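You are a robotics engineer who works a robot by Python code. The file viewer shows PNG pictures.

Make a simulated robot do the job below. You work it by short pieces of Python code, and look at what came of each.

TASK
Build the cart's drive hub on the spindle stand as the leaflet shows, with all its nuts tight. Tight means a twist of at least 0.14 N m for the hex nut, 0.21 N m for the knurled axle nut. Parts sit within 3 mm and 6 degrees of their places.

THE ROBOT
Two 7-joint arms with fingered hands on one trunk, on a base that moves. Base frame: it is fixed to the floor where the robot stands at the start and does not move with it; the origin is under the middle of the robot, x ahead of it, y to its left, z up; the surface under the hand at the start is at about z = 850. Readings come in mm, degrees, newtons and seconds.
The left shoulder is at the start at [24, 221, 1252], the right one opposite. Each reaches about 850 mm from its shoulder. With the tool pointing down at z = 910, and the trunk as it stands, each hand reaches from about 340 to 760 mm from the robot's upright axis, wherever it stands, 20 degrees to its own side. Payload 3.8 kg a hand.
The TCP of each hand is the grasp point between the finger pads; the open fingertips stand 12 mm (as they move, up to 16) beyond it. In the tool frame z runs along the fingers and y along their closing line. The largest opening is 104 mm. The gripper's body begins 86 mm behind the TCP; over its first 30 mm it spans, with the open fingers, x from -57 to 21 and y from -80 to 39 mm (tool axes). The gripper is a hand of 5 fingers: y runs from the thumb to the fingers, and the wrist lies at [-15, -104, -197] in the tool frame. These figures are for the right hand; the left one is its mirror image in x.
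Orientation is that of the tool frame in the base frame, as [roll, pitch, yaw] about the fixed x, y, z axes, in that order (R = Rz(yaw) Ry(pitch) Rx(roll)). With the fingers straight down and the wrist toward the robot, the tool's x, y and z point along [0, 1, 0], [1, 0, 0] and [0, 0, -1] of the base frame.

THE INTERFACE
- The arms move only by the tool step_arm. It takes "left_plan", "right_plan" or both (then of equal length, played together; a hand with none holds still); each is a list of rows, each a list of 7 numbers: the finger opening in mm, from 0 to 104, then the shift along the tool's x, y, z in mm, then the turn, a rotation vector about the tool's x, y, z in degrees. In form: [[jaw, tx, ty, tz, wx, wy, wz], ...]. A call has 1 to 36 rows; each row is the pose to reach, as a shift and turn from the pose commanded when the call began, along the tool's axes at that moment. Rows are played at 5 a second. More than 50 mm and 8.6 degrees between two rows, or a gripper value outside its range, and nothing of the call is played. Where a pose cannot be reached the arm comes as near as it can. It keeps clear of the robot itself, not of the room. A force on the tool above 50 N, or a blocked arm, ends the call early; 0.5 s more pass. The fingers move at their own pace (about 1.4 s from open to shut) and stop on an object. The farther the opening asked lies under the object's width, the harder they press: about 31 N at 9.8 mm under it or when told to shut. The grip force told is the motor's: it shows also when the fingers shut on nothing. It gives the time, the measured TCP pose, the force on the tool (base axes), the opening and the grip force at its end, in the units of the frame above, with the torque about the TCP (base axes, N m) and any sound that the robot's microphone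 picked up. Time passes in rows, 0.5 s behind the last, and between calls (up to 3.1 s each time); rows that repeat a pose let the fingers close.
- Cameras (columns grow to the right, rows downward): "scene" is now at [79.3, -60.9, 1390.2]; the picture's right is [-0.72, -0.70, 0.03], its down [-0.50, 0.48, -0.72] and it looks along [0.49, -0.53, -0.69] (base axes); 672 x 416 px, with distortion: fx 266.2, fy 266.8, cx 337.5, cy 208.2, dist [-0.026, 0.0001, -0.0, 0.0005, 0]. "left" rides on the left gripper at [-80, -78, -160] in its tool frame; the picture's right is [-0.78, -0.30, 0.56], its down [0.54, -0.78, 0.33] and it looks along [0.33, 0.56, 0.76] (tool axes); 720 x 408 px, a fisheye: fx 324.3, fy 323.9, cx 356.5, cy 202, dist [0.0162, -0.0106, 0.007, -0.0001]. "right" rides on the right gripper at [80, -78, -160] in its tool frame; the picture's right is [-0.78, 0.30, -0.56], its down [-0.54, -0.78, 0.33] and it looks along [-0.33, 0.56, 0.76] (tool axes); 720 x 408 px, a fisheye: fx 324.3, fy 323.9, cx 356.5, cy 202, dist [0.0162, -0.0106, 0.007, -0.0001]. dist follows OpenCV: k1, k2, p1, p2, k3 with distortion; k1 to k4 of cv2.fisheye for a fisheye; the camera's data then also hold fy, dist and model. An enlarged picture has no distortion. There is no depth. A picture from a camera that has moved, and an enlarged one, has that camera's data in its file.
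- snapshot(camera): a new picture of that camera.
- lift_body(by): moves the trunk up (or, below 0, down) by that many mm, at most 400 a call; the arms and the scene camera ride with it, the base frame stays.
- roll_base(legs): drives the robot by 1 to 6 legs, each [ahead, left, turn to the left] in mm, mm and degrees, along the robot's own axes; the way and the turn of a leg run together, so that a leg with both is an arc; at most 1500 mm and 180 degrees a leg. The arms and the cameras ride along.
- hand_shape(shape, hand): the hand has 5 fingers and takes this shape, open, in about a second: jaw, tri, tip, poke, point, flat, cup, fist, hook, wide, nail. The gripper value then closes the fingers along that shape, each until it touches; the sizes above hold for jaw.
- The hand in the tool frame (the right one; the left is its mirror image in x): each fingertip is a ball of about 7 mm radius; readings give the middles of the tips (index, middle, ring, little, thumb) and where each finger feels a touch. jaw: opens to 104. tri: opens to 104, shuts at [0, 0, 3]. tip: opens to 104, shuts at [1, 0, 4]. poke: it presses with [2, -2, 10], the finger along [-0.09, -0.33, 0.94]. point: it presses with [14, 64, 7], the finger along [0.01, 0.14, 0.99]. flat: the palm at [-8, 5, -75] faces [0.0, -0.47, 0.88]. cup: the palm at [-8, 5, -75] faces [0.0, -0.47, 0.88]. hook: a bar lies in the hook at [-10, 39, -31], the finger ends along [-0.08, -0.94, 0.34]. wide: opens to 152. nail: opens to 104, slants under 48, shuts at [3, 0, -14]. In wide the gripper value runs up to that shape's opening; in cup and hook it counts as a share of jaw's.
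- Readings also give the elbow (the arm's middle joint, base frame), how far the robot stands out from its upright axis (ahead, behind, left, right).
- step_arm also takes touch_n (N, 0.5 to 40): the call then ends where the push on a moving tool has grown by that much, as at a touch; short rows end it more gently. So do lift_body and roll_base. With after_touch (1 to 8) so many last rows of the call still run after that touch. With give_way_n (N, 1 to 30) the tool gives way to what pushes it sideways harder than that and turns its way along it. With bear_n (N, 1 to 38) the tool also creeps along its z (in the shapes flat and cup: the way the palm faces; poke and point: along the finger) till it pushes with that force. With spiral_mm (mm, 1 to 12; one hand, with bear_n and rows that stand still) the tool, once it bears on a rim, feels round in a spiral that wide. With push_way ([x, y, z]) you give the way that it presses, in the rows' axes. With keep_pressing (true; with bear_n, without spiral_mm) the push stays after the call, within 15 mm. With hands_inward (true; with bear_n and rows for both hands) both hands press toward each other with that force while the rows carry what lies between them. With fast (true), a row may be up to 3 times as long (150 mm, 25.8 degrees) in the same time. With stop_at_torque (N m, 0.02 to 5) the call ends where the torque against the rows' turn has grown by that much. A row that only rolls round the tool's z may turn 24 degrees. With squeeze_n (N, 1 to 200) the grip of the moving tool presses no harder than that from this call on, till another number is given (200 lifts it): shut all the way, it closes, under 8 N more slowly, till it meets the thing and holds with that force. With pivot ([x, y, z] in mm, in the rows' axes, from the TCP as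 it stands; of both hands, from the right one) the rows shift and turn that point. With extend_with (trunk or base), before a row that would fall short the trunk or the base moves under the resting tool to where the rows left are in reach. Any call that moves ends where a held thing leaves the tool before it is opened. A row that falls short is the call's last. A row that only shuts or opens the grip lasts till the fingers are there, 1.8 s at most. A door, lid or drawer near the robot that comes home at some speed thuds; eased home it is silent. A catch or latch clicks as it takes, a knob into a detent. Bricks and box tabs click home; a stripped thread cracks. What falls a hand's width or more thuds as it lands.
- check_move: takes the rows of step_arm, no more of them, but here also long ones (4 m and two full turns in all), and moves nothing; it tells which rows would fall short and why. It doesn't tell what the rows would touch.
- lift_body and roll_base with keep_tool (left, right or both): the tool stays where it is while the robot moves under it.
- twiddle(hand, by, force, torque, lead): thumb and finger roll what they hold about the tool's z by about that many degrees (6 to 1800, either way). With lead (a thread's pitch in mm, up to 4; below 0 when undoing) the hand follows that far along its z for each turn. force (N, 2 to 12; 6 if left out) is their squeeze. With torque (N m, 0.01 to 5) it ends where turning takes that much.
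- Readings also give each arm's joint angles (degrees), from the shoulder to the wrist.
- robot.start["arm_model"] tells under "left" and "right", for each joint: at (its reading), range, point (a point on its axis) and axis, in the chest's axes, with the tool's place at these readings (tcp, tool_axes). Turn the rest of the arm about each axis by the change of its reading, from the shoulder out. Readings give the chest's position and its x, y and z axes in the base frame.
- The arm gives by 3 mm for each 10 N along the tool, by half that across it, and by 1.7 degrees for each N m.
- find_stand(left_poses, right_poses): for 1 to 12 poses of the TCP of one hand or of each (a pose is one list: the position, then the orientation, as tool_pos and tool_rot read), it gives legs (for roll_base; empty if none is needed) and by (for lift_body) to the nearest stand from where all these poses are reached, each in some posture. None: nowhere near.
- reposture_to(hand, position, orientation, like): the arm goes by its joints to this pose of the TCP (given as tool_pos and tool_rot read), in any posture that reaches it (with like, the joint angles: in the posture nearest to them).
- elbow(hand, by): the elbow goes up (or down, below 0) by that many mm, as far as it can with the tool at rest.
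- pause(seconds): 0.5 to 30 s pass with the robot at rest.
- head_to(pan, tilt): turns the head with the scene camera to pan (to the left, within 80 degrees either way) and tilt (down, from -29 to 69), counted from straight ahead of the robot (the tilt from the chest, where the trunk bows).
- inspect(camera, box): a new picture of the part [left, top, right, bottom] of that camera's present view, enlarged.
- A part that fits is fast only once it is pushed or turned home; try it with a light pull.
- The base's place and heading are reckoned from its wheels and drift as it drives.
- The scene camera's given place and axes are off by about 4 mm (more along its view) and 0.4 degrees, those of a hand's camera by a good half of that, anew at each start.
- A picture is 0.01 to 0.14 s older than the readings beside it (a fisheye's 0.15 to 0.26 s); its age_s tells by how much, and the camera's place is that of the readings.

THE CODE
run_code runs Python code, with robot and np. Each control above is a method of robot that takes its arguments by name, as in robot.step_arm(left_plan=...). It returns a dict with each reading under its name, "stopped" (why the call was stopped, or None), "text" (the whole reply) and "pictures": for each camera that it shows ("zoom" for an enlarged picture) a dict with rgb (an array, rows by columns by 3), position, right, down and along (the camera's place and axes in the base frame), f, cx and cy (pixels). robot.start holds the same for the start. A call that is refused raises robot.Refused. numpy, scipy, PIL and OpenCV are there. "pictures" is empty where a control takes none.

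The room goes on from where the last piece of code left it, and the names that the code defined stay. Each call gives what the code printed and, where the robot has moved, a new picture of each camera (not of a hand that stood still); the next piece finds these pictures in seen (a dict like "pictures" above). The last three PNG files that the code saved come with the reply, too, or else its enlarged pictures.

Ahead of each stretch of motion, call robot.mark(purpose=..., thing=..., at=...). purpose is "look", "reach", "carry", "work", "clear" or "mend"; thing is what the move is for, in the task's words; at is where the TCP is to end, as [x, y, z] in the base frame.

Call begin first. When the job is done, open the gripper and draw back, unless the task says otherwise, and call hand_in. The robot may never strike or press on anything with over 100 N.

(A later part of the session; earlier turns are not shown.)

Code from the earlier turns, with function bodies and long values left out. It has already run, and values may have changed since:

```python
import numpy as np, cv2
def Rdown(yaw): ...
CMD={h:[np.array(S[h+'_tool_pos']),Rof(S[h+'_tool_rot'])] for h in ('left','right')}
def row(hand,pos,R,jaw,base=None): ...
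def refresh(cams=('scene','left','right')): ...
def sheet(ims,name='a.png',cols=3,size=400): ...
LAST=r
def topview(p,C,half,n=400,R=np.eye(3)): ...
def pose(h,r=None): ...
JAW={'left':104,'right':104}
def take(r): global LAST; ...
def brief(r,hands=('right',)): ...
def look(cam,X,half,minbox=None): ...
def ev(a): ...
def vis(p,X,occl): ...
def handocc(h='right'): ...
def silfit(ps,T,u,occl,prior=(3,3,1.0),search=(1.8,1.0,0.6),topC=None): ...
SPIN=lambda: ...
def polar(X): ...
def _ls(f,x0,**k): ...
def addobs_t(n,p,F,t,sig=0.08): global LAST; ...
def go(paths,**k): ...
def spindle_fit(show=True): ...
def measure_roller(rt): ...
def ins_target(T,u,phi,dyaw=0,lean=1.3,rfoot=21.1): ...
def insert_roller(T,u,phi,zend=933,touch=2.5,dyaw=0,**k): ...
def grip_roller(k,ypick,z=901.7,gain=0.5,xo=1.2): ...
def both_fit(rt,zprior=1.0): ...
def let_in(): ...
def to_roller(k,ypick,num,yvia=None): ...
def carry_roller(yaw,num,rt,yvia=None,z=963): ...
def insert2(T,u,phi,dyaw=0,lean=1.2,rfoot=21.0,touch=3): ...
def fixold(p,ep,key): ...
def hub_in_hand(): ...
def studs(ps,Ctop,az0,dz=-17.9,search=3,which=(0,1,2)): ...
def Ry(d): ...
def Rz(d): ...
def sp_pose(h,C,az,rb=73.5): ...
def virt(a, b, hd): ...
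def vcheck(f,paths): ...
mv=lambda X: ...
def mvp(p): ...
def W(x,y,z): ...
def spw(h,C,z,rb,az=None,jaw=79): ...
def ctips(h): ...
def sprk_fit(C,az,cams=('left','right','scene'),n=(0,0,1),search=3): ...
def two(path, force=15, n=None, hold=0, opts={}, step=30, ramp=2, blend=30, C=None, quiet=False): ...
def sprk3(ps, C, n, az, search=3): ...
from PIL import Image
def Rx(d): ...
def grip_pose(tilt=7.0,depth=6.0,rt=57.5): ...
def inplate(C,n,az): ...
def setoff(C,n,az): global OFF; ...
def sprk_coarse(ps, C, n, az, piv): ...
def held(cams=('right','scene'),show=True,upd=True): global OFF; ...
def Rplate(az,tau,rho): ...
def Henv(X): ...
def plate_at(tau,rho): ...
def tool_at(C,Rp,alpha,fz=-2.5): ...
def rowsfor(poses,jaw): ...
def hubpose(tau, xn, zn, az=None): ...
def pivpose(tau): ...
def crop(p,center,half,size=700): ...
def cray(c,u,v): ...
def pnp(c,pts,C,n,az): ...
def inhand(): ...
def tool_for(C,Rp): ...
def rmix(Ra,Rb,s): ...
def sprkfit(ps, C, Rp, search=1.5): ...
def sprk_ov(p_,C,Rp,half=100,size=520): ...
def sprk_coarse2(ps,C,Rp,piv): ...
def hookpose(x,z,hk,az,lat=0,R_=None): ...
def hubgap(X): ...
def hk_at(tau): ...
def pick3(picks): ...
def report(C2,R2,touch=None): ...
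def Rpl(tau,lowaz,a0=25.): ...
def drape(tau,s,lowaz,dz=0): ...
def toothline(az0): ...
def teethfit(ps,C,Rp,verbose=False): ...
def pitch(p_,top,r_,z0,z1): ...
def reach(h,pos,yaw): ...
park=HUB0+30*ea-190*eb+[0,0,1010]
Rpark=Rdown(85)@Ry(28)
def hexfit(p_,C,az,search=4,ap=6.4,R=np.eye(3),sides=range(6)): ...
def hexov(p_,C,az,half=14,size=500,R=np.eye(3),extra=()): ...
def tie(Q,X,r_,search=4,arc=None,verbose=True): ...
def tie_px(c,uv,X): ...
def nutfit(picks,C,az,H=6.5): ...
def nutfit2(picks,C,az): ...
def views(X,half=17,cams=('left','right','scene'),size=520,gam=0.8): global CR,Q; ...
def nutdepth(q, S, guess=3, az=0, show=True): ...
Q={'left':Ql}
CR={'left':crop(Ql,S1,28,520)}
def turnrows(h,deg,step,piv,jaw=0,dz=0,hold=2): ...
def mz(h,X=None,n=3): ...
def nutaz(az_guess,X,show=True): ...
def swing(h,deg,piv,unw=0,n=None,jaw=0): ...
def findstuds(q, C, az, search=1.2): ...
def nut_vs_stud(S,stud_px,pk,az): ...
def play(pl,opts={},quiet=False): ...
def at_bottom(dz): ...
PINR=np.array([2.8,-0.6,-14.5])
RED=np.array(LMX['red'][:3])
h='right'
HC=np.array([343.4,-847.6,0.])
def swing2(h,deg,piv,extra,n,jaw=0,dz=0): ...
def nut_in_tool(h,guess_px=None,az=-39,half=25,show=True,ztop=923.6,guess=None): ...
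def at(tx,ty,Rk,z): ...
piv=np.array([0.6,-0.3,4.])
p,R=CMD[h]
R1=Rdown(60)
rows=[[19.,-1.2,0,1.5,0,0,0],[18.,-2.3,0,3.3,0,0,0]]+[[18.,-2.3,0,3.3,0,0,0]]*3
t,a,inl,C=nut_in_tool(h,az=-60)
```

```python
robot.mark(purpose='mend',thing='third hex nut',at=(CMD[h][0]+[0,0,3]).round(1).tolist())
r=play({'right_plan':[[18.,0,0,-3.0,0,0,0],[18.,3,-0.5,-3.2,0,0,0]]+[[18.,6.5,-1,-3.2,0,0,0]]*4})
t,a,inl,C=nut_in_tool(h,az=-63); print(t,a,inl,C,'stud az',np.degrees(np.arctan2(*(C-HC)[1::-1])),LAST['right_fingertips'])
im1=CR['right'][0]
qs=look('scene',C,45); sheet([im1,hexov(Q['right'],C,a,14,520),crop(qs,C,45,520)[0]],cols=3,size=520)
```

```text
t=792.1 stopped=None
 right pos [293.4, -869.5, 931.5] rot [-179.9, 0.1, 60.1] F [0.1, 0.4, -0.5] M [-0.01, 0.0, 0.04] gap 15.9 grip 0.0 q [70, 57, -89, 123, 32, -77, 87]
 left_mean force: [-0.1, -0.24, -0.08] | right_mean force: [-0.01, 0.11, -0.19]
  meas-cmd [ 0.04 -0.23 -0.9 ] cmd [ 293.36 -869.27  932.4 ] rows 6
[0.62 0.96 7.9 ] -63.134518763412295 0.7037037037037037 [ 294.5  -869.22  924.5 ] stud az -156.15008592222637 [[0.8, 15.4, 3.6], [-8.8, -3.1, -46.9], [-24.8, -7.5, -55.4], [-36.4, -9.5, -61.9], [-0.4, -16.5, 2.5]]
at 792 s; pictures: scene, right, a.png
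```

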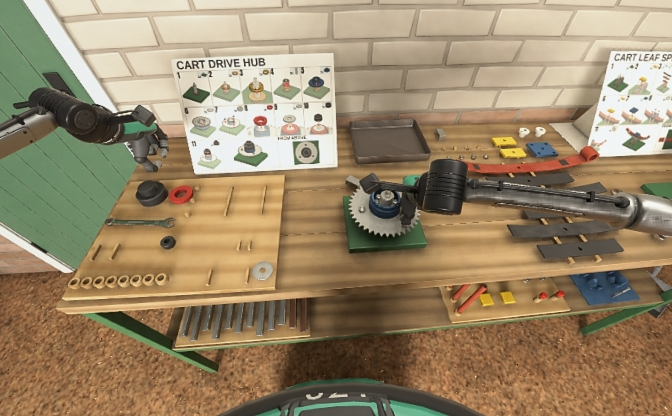

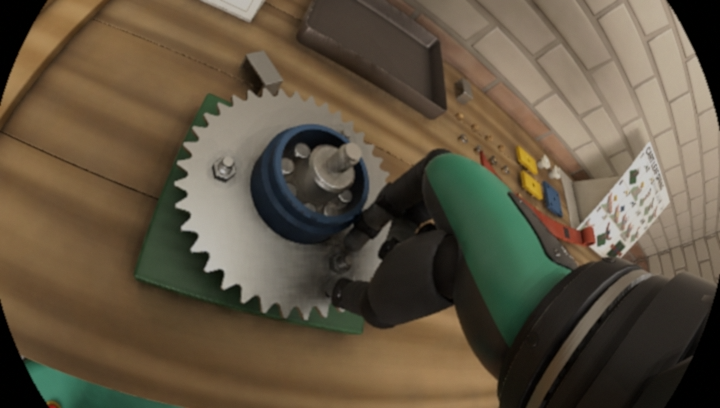

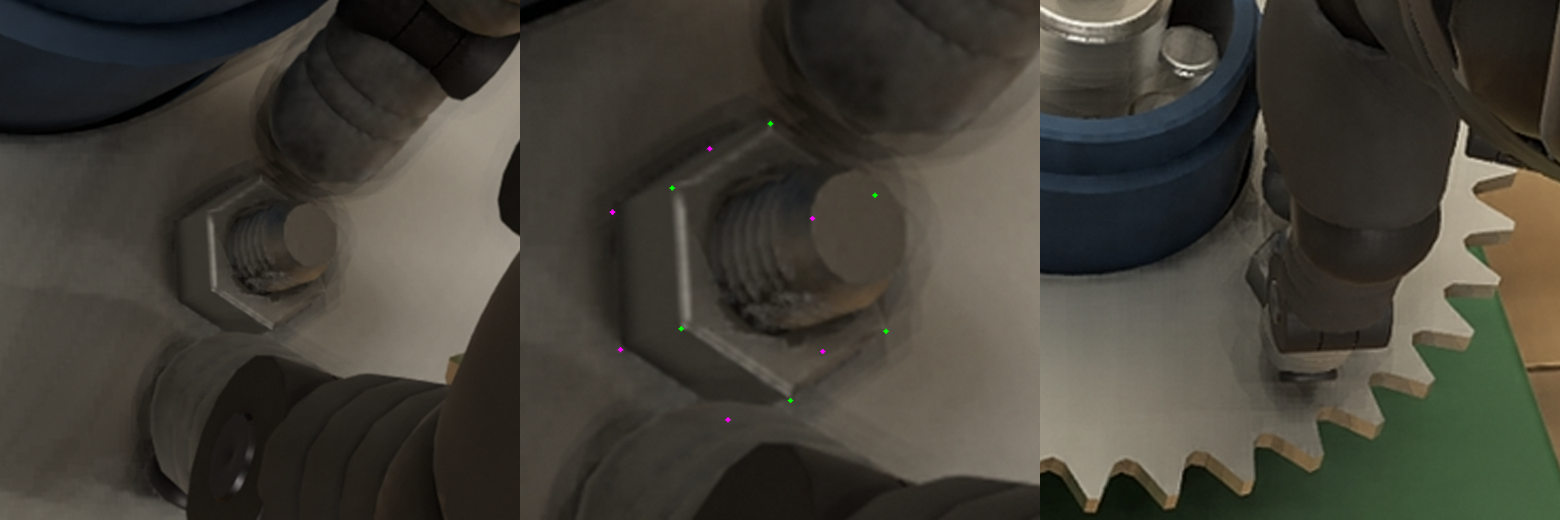

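```python
robot.mark(purpose='work',thing='third hex nut, tightened',at=(CMD[h][0]+[0,0,-2]).round(1).tolist())
r=play({'right_plan':[[12.,-0.6,0.3,0.6,0,0,0],[0.,-1.0,0.3,2.0,0,0,0],[0.,-1.0,0.3,2.6,0,0,0],[0.,-1.0,0.3,2.6,0,0,0],[0.,-1.0,0.3,2.6,0,0,0]]},{'squeeze_n':22})
piv=np.array([0.4,-0.3,4.]); ims=[]
def st():
    X=pose(h)[0]+pose(h)[1]@piv; m=mz(h,X,2)
    print('yaw',LAST['right_tool_rot'][2],'twist',m,'F',LAST['right_mean force'],'gap',LAST['right_finger_gap'],'grip',LAST['right_grasp_force'],LAST.get('right_touch'),np.array(LAST['right_fingertips'])[[0,4]].tolist(),(pose(h)[0]-CMD[h][0]).round(1))
    p,R=CMD[h]; refresh(['right']); ims.append(crop(look('right',p+R@piv,30,30),p+R@piv,20,400)[0]); return np.mean(m)
m=st()
for k in range(2):
    r=play({'right_plan':turnrows(h,7,2.4,piv,hold=0)},quiet=True); m=st()
    if m>0.19 or LAST['right_finger_gap']<5: break
sheet(ims,cols=len(ims),size=400)
```

```text
t=793.7 stopped=None
 right pos [293.2, -870.0, 931.6] rot [-180.0, 0.1, 60.1] F [-0.8, 0.3, 3.6] M [-0.03, 0.0, -0.01] gap 13.1 grip 4.5 q [70, 57, -89, 123, 32, -77, 87]
 left_mean force: [-0.3, -0.21, -0.32] | right_mean force: [-0.06, 0.85, 3.28] | right_touch: [[1.1, 6.6, 4.8], -, -, -, [1.2, -5.3, 5.1]]
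  meas-cmd [0.08 0.29 1.8 ] cmd [ 293.12 -870.29  929.8 ] rows 5
yaw 60.1 twist [0.02, 0.03] F [-0.79, 0.91, 3.73] gap 13.1 grip 5.3 [[0.8, 6.3, 6.4], None, None, None, [1.1, -4.7, 4.4]] [[0.3, 9.5, 2.9], [0.1, -10.1, 1.2]] [0.1 0.3 1.8]
yaw 53.1 twist [0.01, -0.01] F [-0.17, -0.13, 2.45] gap 12.8 grip 5.3 [[0.7, 6.7, 6.1], None, None, None, [1.1, -5.4, 4.5]] [[0.3, 9.5, 2.9], [0.1, -10.1, 1.2]] [-0.1  0.3  1.9]
yaw 46.3 twist [0.05, 0.03] F [-1.78, -0.11, 5.51] gap 6.8 grip 18.7 [[0.4, 7.2, 8.8], None, None, None, [2.3, -2.5, 1.3]] [[0.5, 7.1, 2.4], [-0.3, -7.5, 2.1]] [-0.6 -0.   2.3]
at 799 s; pictures: scene, right, a.png
```

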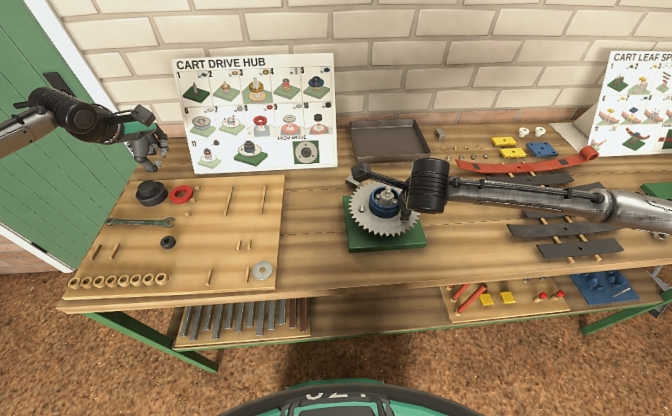

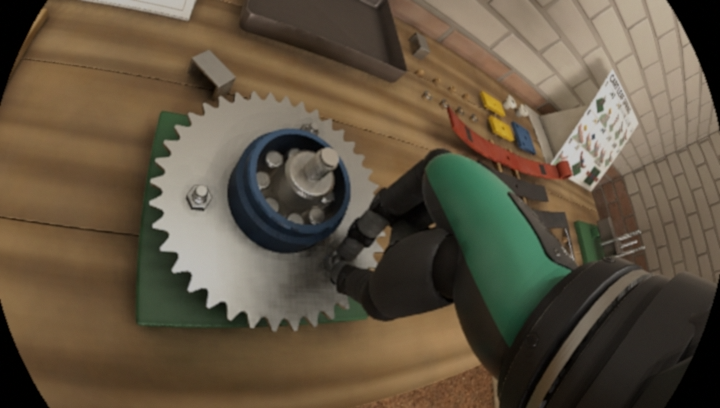

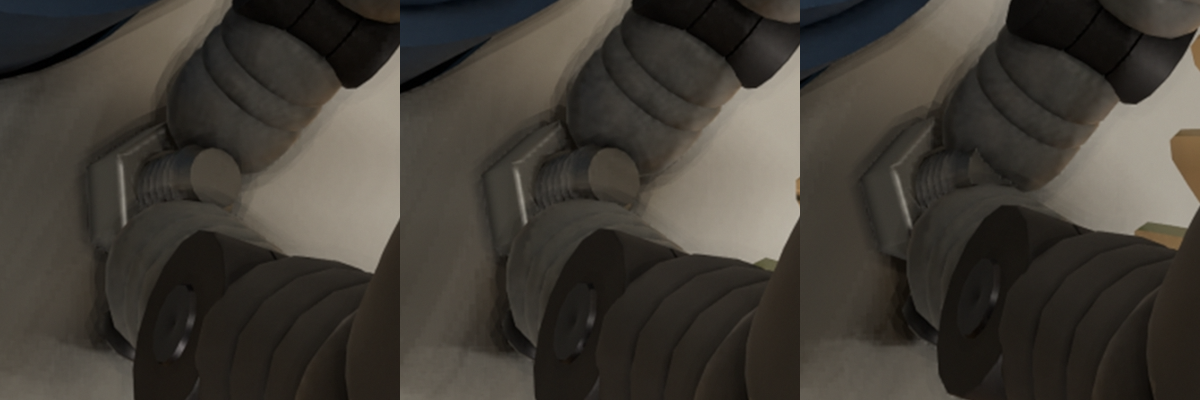

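```python
p,R=CMD[h]; nut=p+R@piv; az0=np.degrees(np.arctan2(*(nut-HC)[1::-1])); print(az0,np.hypot(*(nut-HC)[:2]))
dsw=-136-az0
rows=swing2(h,dsw,piv,-dsw-8,9,dz=2.0); rows+=[rows[-1]]*3
print(robot.check_move(right_plan=rows)['text'][:40])
robot.mark(purpose='work',thing='hub, turned back to the leaflet position',at=[304,-885,932])
r=play({'right_plan':rows},{'squeeze_n':8})
p,R=CMD[h]; NUT=p+R@piv; NUT[2]=923.6
R1=Rdown(22); T=NUT-R1@PINR; T[2]=950
robot.mark(purpose='mend',thing='third hex nut',at=T.round(1).tolist())
r=play({'right_plan':[[22.,0,0,0,0,0,0],[22.,0,0,0,0,0,0]]},quiet=True)
r=go({h:[(p+[0,0,10],R,22),(T,R1,24)]},step=12,astep=8,ramp=1,blend=5,quiet=True)
r=robot.hand_shape(shape='nail',hand='right'); take(r); JAW[h]=104; brief(r,('right',)); print(r['right_fingertips'])
t,a,inl,C=nut_in_tool(h,az=-42,guess=NUT); print(t,a,inl,C,'stud az',np.degrees(np.arctan2(*(C-HC)[1::-1])))
```

```text
-156.2071974179611 55.01192955322425
every row is in reach
right fingertips a
t=801.1 stopped=stopped in row 10 (right hand): the held thing left the tool; the commanded pose is now the measured one
 right pos [299.9, -886.2, 929.7] rot [-179.7, 0.8, 38.7] F [-1.5, -1.4, 1.3] M [0.01, 0.01, 0.02] gap 4.2 grip 8.1 q [69, 50, -87, 117, 34, -92, 102]
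  meas-cmd [-0.86  0.19 -1.67] cmd [ 300.76 -886.39  931.37] rows 12
t=804.7 stopped=None
 right pos [297.7, -885.8, 950.0] rot [-179.9, 0.0, 22.1] F [0.1, -0.1, -0.8] M [0.01, -0.02, 0.01] gap 92.8 grip 0.0 q [69, 45, -83, 114, 37, -105, 115]
[[0.4, 58.8, 3.3], [-8.1, -3.9, -46.0], [-25.1, -6.9, -55.5], [-36.2, -7.9, -61.6], [0.4, -57.7, 1.7]]
[ 3.31 -7.63 26.4 ] -64.8517705805272 0.7407407407407407 [ 298.69 -879.2   923.6 ] stud az -144.74180216392423
at 806 s; pictures: scene, right, a.png
```

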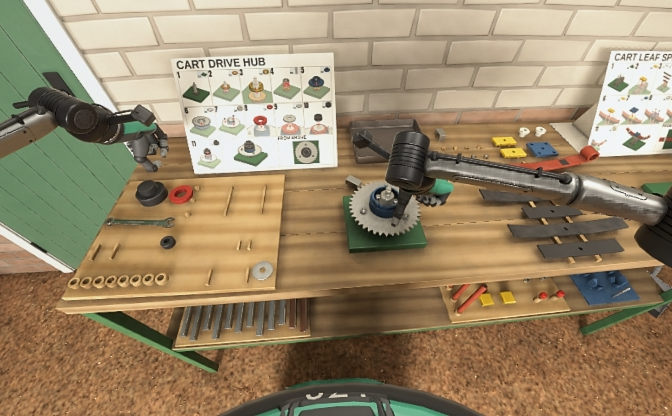

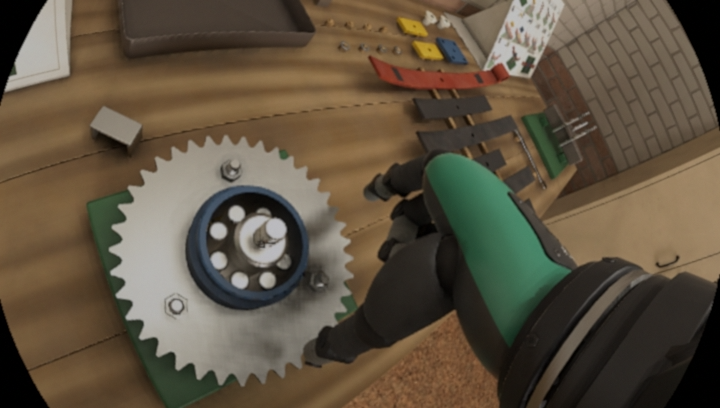

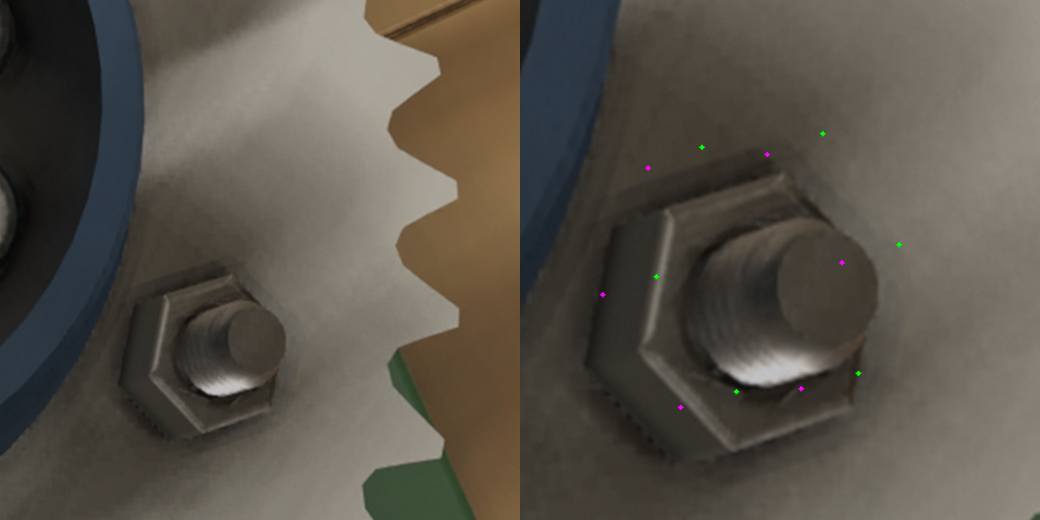

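```python
t,a,inl,C=nut_in_tool(h,az=-54,guess=[297,-876.5,0]); print(t,a,inl,C,'stud az',np.degrees(np.arctan2(*(C-HC)[1::-1])))
p,R=CMD[h]
for yw in (8,2,-4,-10,-16):
    Rk=Rdown(yw); T=C-Rk@PINR; T[2]=911
    print(yw,robot.check_move(right_plan=[row(h,T,Rk,20,CMD[h])])['text'][:200].split('\n')[0])
print([ (j['range']) for j in robot.start['arm_model']['right']['joints']] if isinstance(robot.start['arm_model']['right'],dict) and 'joints' in robot.start['arm_model']['right'] else robot.start['arm_model']['right'])
```

```text
[  3.32 -10.31  26.4 ] -53.950055993999165 0.7037037037037037 [ 297.7  -876.72  923.6 ] stud az -147.5013569090572
8 every row is in reach
2 every row is in reach
-4 every row is in reach
-10 every row is in reach
-16 every row is in reach
{'at': [-5.99, 60.82, 56.05, 119.73, 75.46, -105.14, 4.85], 'range': [[-66.0, 170.0], [-23.0, 147.0], [-147.0, 147.0], [2.0, 144.0], [-164.0, 164.0], [-115.0, 115.0], [-172.0, 172.0]], 'point': [[39.8, -151.9, 0.3], [39.8, -220.9, 0.3], [35.3, -297.4, -42.2], [43.6, -487.9, -121.7], [111.7, -507.6, -38.9], [239.5, -489.4, 143.0], [274.6, -489.3, 100.7]], 'axis': [[0.0, -1.0, 0.0001], [-0.9946, 0.0, 0.1042], [-0.0508, -0.8731, -0.4848], [-0.7742, -0.2722, 0.5714], [0.573, 0.0819, 0.8154], [0.0657, -0.9964, 0.0539], [0.6388, 0.0005, -0.7694]], 'slides': [False, False, False, False, False, False, False], 'tcp': [353.1, -474.3, -49.1], 'tool_axes': [[-0.0007, 1.0, 0.0001], [0.9989, 0.0007, 0.0472], [0.0472, 0.0001, -0.9989]]}
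at 810 s; pictures: scene, a.png
```

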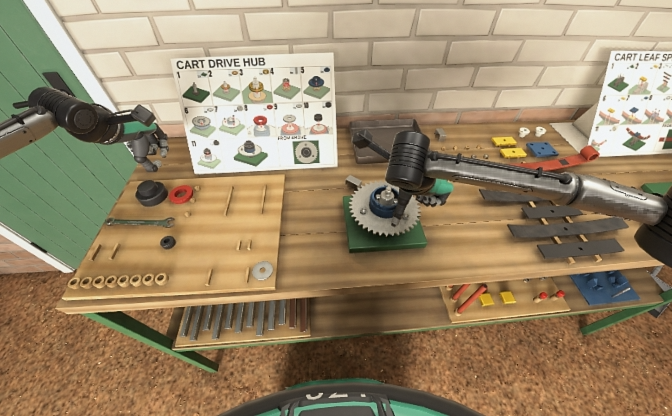

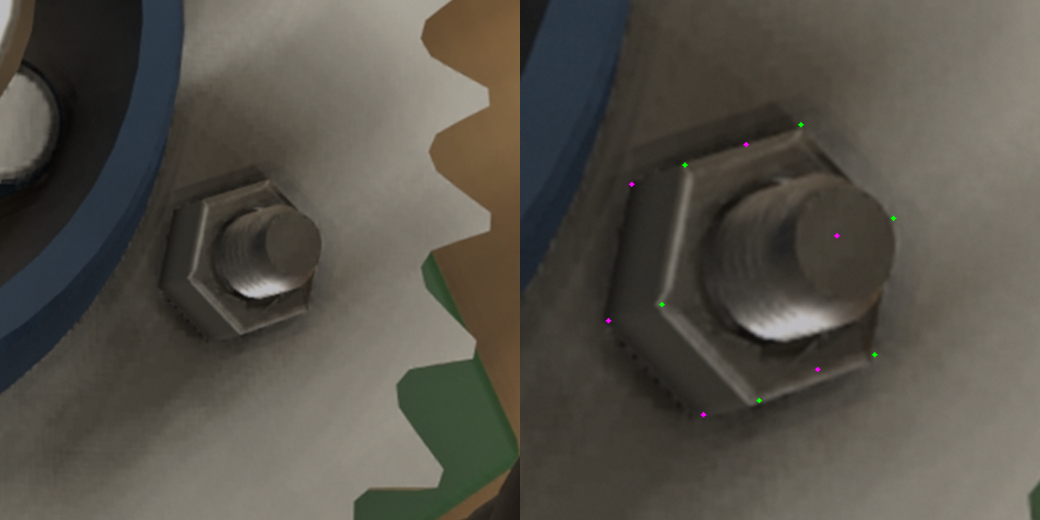

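```python
NUT=C.copy(); p,R=CMD[h]
RL=Rdown(63)@Ry(15)
def atL(z,Rk=None,N=None):
    Rk=RL if Rk is None else Rk; N=NUT if N is None else N
    return np.r_[N[:2],z]-Rk@PINR
rows=[]
pin0=p+R@PINR
for s,j in zip(np.linspace(1/8,1,8),(90,76,62,50,40,30,24,21)):
    Rk=rmix(R,RL,s); x=pin0+(np.r_[NUT[:2],957]-pin0)*s; rows.append(row(h,x-Rk@PINR,Rk,j,CMD[h]))
rows+=[row(h,atL(z),RL,21,CMD[h]) for z in (950,942,935,931,929.5,929.5,929.5,929.5)]
print(robot.check_move(right_plan=rows)['text'])
robot.mark(purpose='reach',thing='third hex nut',at=atL(929.5).round(1).tolist())
r=play({'right_plan':rows})
def nutL(az,zt=924.4,show=True):
    p,R=CMD[h]; dz=pose(h)[0][2]-p[2]; X=p+R@PINR; X[2]=zt-dz
    views(X,half=25,cams=(h,)); q=Q[h]; C,a,inl=hexfit(q,X,az,search=5,ap=6.35)
    d=C-(p+R@PINR); yw=np.degrees(np.arctan2(R[1,0],R[0,0])); e=np.array([d@ev(yw),d@ev(yw-90),d[2]])
    if show:
        qs=look('scene',C,45); sheet([CR[h][0],hexov(q,C,a,14,520),crop(qs,C,45,520)[0]],cols=3,size=520)
    print('nut-pinch (x,y,up)',e.round(2),'corner',round(a,1),inl,'stud az',np.degrees(np.arctan2(*(C-HC)[1::-1])).round(1),'r',np.hypot(*(C-HC)[:2]).round(1)); return e,a,C
e,a,C=nutL(-54,zt=923.6)
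```

```text
every row is in reach
right fingertips at the last pose, as now bent (base frame): [[351.0, -902.0, 913.0], [286.0, -892.0, 958.0], [275.0, -907.0, 962.0], [269.0, -918.0, 965.0], [246.0, -849.0, 913.0]]
t=815.5 stopped=None
 right pos [298.1, -875.3, 914.5] rot [-179.7, -14.9, 63.1] F [0.0, 0.3, -1.0] M [-0.01, 0.0, -0.01] gap 20.8 grip 0.1 q [62, 66, -86, 122, 31, -54, 87]
 left_mean force: [-0.08, 0.02, 0.26] | right_mean force: [-0.04, -0.01, 0.25]
  meas-cmd [-0.61  0.75 -0.27] cmd [ 298.71 -876.05  914.77] rows 16
nut-pinch (x,y,up) [ 1.22  0.32 -5.63] corner -55.9 0.7407407407407407 stud az -147.9 r 53.0
at 816 s; pictures: scene, right, a.png
```

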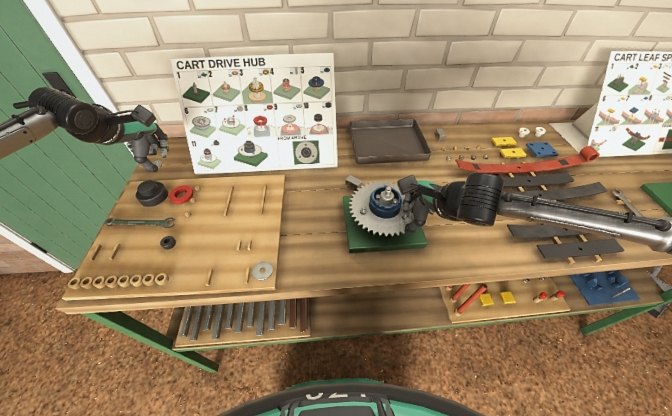

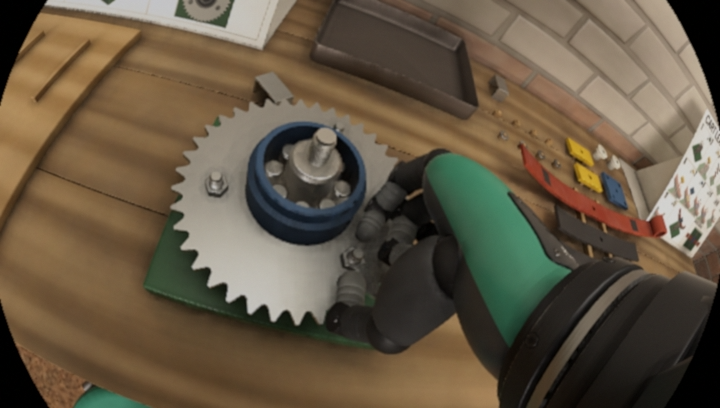

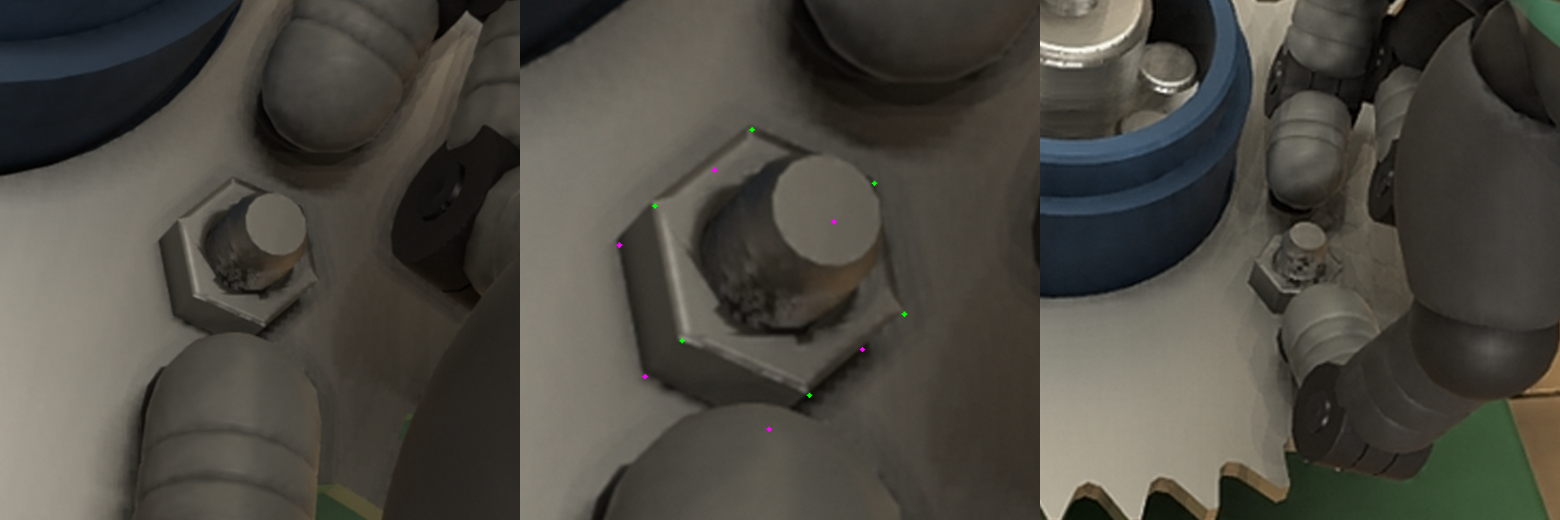

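```python
p,R=CMD[h]; sh=1.5*ev(63)+0.3*ev(-27)
robot.mark(purpose='work',thing='third hex nut, tightened',at=(p+sh+[0,0,-3.5]).round(1).tolist())
rows=[row(h,p+sh*min(1,k/2)+[0,0,-0.7*k],R,21,CMD[h]) for k in range(1,11)]
r=play({'right_plan':rows},{'touch_n':1.3})
e,a,C=nutL(-55,zt=923.6,show=True)
print('pinch z',(pose(h)[0]+pose(h)[1]@PINR)[2])
ok=abs(e[0])<1.3 and abs(e[1])<2.5
if ok:
    r=play({'right_plan':[[0.,0,0,0,0,0,0]]*3},{'squeeze_n':200})
    piv=np.array([2.85,-0.3,-12.]); ims=[]
    m=st()
```

```text
t=817.4 stopped=stopped in row 7 (right hand): the force on the tool changed by as much as was asked; the commanded pose now lies on the row's line, as far along as the tool got
 right pos [300.5, -874.9, 912.5] rot [-179.8, -14.8, 63.0] F [0.3, 0.2, 1.1] M [-0.04, -0.01, 0.01] gap 20.8 grip 0.1 q [62, 66, -86, 122, 31, -54, 88]
 right_touch: [[-1.3, 16.5, -6.7], -, -, -, -]
  meas-cmd [ 0.66 -0.14  0.83] cmd [ 299.84 -874.76  911.67] rows 10
nut-pinch (x,y,up) [-0.54 -0.02 -3.63] corner -56.1 0.7777777777777778 stud az -147.8 r 53.0
pinch z 927.2361267548681
t=821.7 stopped=None
 right pos [300.3, -875.1, 913.0] rot [-179.8, -14.9, 63.0] F [-0.8, -0.3, 2.4] M [0.02, 0.01, 0.01] gap 5.6 grip 31.2 q [62, 66, -86, 122, 31, -54, 88]
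 left_mean force: [-0.07, 0.06, 0.1] | right_mean force: [-0.29, -0.61, 1.62] | right_touch: [[-1.4, 4.1, -7.6], -, -, -, [-1.4, -8.7, -7.0]]
  meas-cmd [ 0.46 -0.34  1.33] cmd [ 299.84 -874.76  911.67] rows 3
yaw 63.0 twist [-0.039, 0.011] F [-1.31, -1.59, 3.17] gap 3.6 grip 30.9 [[-0.3, 4.6, -7.0], None, None, None, [-0.6, -9.1, -7.1]] [[3.6, 8.9, -12.5], [3.2, -13.4, -14.2]] [-1. -1.  1.]
at 823 s; pictures: scene, right, a.png
```

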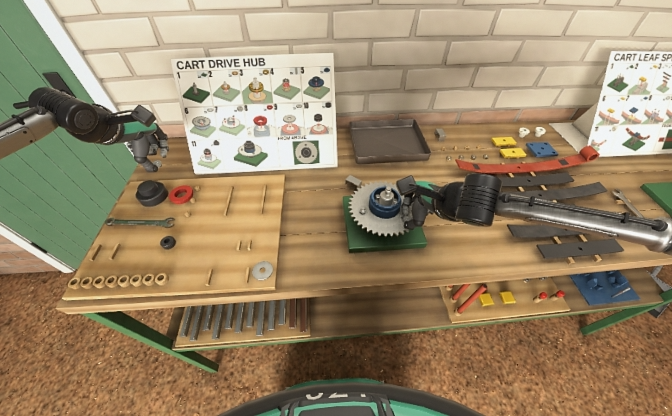

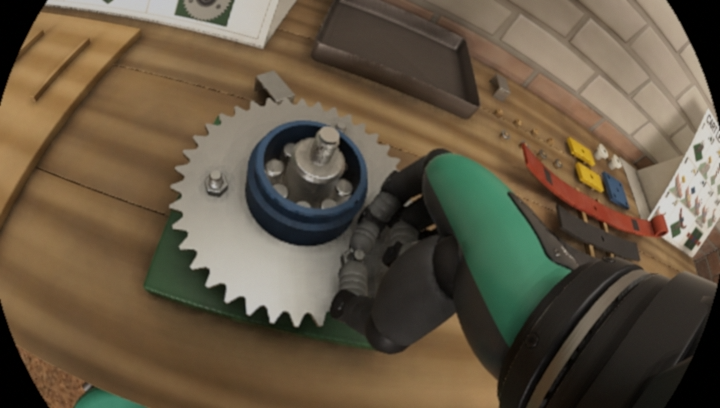

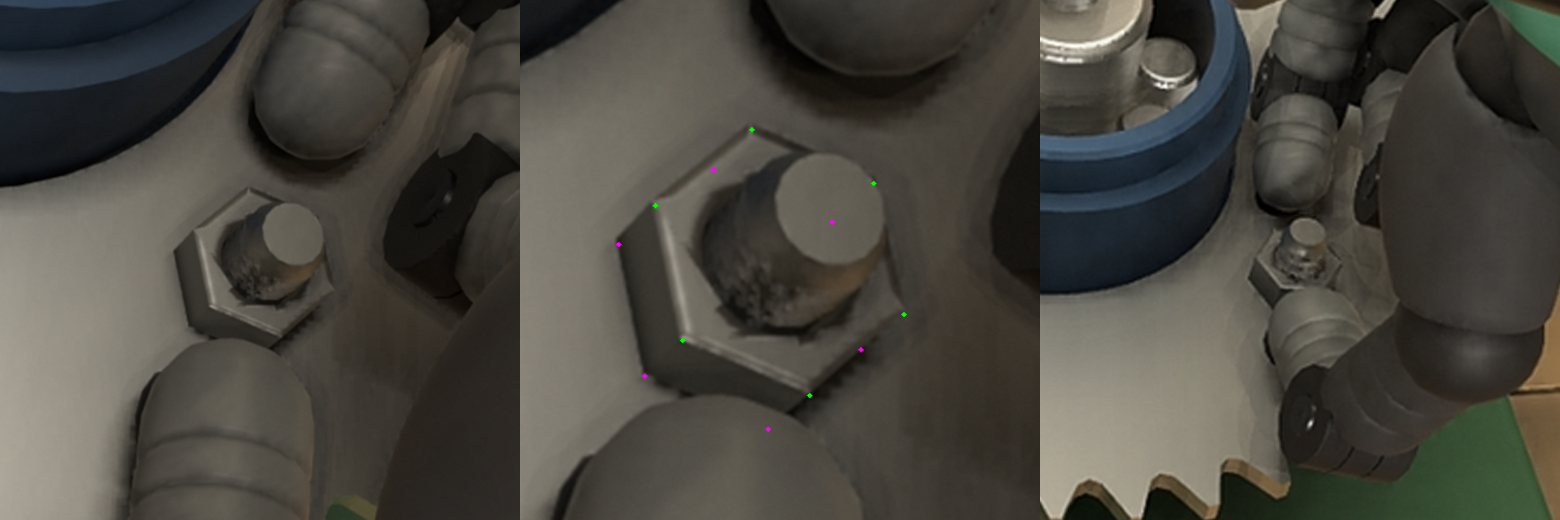

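```python
piv=np.array([0.8,-2.2,-7.])
def vturn(h,deg,step,piv,jaw=0,hold=0,dz=0):
    p0,R0=CMD[h]; c=p0+R0@piv; n=int(np.ceil(abs(deg)/step)); out=[]
    for i in range(1,n+1):
        Rk=Rz(-deg*i/n)@R0; out.append(row(h,c+[0,0,dz*i/n]-Rk@piv,Rk,jaw,CMD[h]))
    return out+[out[-1]]*hold
for k in range(5):
    r=play({'right_plan':vturn(h,7,2.4,piv)},quiet=True); m=st()
    tc=LAST.get('right_touch')
    if m>0.2 or tc is None or tc[0] is None or tc[4] is None or tc[0][1]-tc[4][1]<10.5: break
sheet(ims,cols=min(4,len(ims)),size=400)
```

```text
yaw 56.4 twist [0.086, 0.075] F [-1.32, -1.95, 1.74] gap 2.5 grip 31.0 [[0.4, 3.6, -6.8], None, None, None, [2.9, -8.6, -6.9]] [[3.6, 8.9, -12.5], [1.7, -13.0, -14.4]] [-0.9 -0.3  1.3]
yaw 49.4 twist [0.17, 0.15] F [-1.04, 0.13, 1.08] gap 2.6 grip 31.2 [[0.3, 4.3, -6.7], None, None, None, [4.1, -9.1, -6.4]] [[4.5, 9.3, -12.2], [1.7, -13.0, -14.4]] [-0.4 -0.3  0.7]
yaw 42.5 twist [0.211, 0.234] F [-0.32, 2.0, 2.77] gap 2.5 grip 30.8 [[-0.9, 4.2, -5.7], None, None, None, [4.6, -8.7, -7.6]] [[4.5, 9.3, -12.2], [1.7, -13.0, -14.4]] [-0.6 -0.3  0.7]
at 828 s; pictures: scene, right, a.png
```

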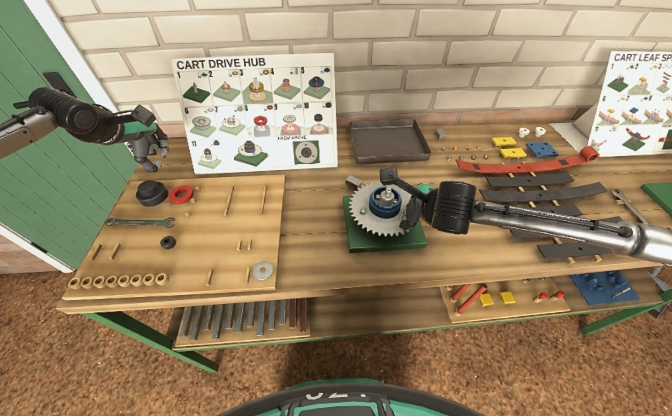

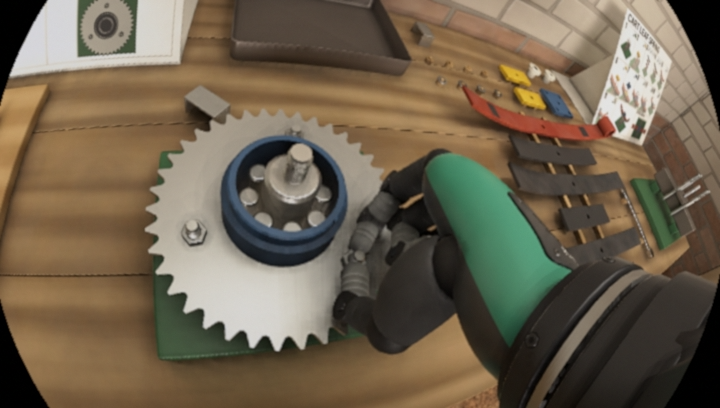

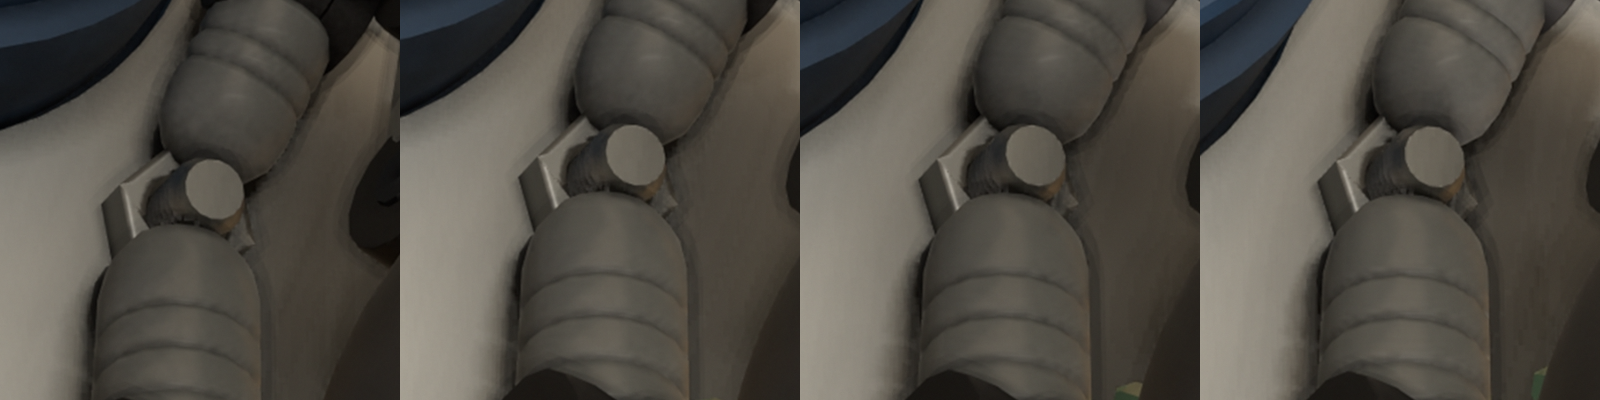

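```python
rows=swing2(h,10.8,piv,6,7); rows+=[rows[-1]]*3
robot.mark(purpose='work',thing='hub, turned back to the leaflet position',at=[306,-884,912])
r=play({'right_plan':rows},quiet=True); m=st()
p,R=CMD[h]
robot.mark(purpose='clear',thing='third hex nut',at=list(map(float,park)))
up=lambda z,j: row(h,p+[0,0,z],R,j,CMD[h])
r=play({'right_plan':[up(0,21),up(1.5,21),up(10,22),up(24,22)]},{'squeeze_n':200},quiet=True)
p,R=CMD[h]
r=go({h:[(p+[-4,-12,25],R,24),(np.array(park),Rpark,24)]},blend=20,hold=3)
refresh(); q=look('right',np.r_[HC[:2],925],95); qs=look('scene',np.r_[HC[:2],925],95)
print(findstuds(qs,HC,-17))
sheet([topview(q,np.r_[HC[:2],923.6],90,780),topview(qs,np.r_[HC[:2],923.6],90,780)],cols=2,size=780)
```

```text
yaw 58.5 twist [0.003, -0.016] F [-3.41, 2.06, 3.06] gap 0.1 grip 31.2 [[2.2, 1.8, -6.4], None, None, None, [2.4, -11.4, -6.3]] [[4.2, 6.1, -11.7], [3.9, -13.0, -13.2]] [-2.5 -0.   1.5]
t=836.1 stopped=None
 right pos [311.3, -1039.3, 1009.5] rot [180.0, -28.0, 85.0] F [0.5, -0.3, -0.1] M [0.01, 0.01, -0.03] gap 23.5 grip 0.1 q [65, 76, -71, 90, 114, -47, -5]
 left_mean force: [-0.16, -0.22, 0.41] | right_mean force: [-0.28, -0.03, 0.29]
  meas-cmd [-1.35 -0.29 -0.5 ] cmd [  312.65 -1039.01  1010.  ] rows 10
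  meas-target [-1.35 -0.29 -0.5 ]
([array([ 395.36, -859.13,  931.7 ]), array([ 325.04, -797.47,  931.7 ]), array([ 306.8, -889.2,  931.7])], np.float64(-11.25))
at 836 s; pictures: scene, right, a.png
```

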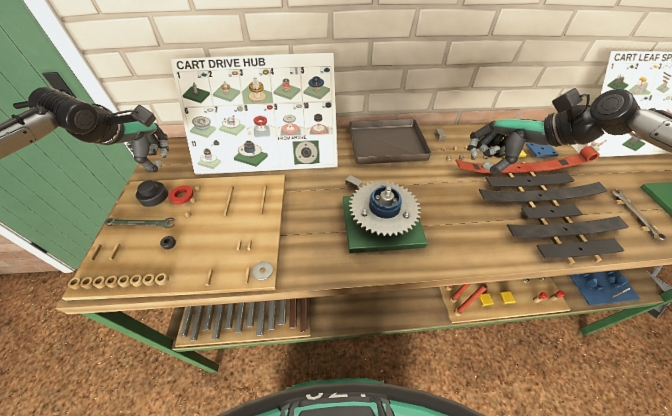

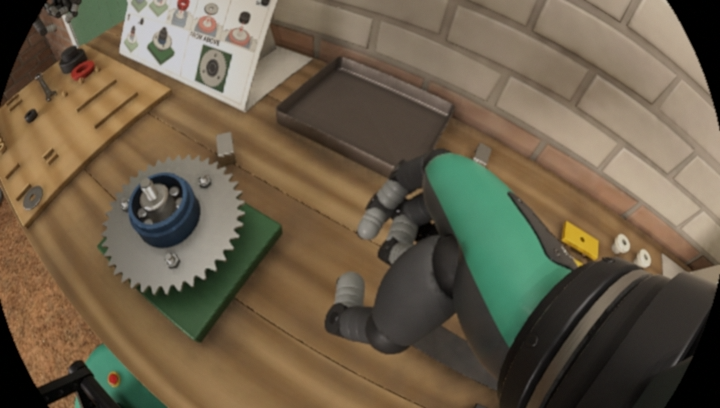

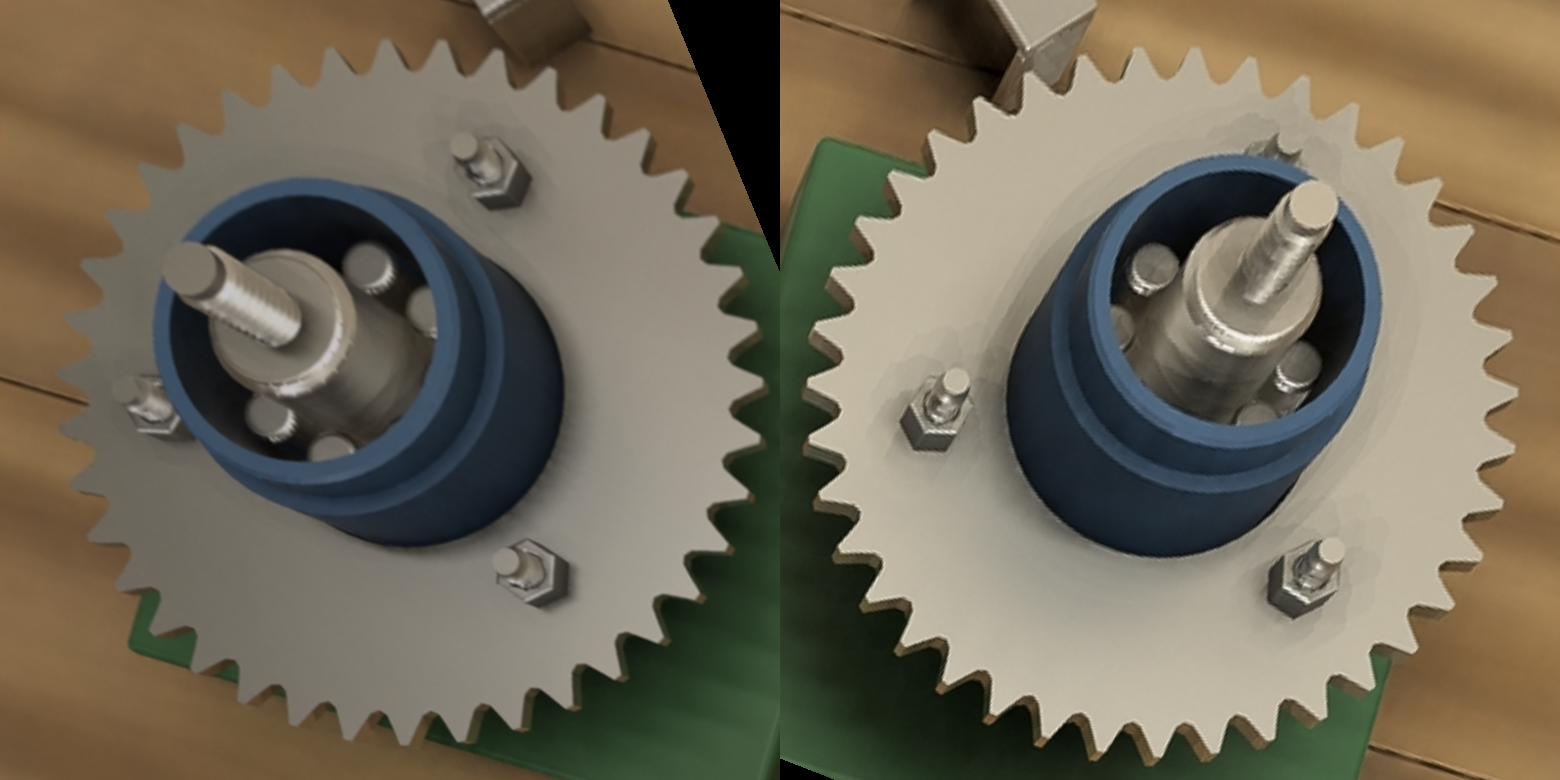

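```python
z1=robot.inspect(camera='scene',box=[245,100,340,140])['pictures']['zoom']['rgb']
z2=robot.inspect(camera='scene',box=[188,132,340,175])['pictures']['zoom']['rgb']
z3=robot.inspect(camera='scene',box=[185,100,280,142])['pictures']['zoom']['rgb']
print(z1.shape,z2.shape)
W=1500
ims=[Image.fromarray(z).resize((W,int(z.shape[0]*W/z.shape[1])),Image.LANCZOS) for z in (z1,z2)]
Image.fromarray(np.vstack([np.array(i) for i in ims])).save('b.png')
views(np.array(RED)-[0,0,5],half=60,cams=('left','scene'),size=760)
```

```text
(416, 672, 3) (416, 672, 3)
at 836 s; pictures: b.png, a.png
```

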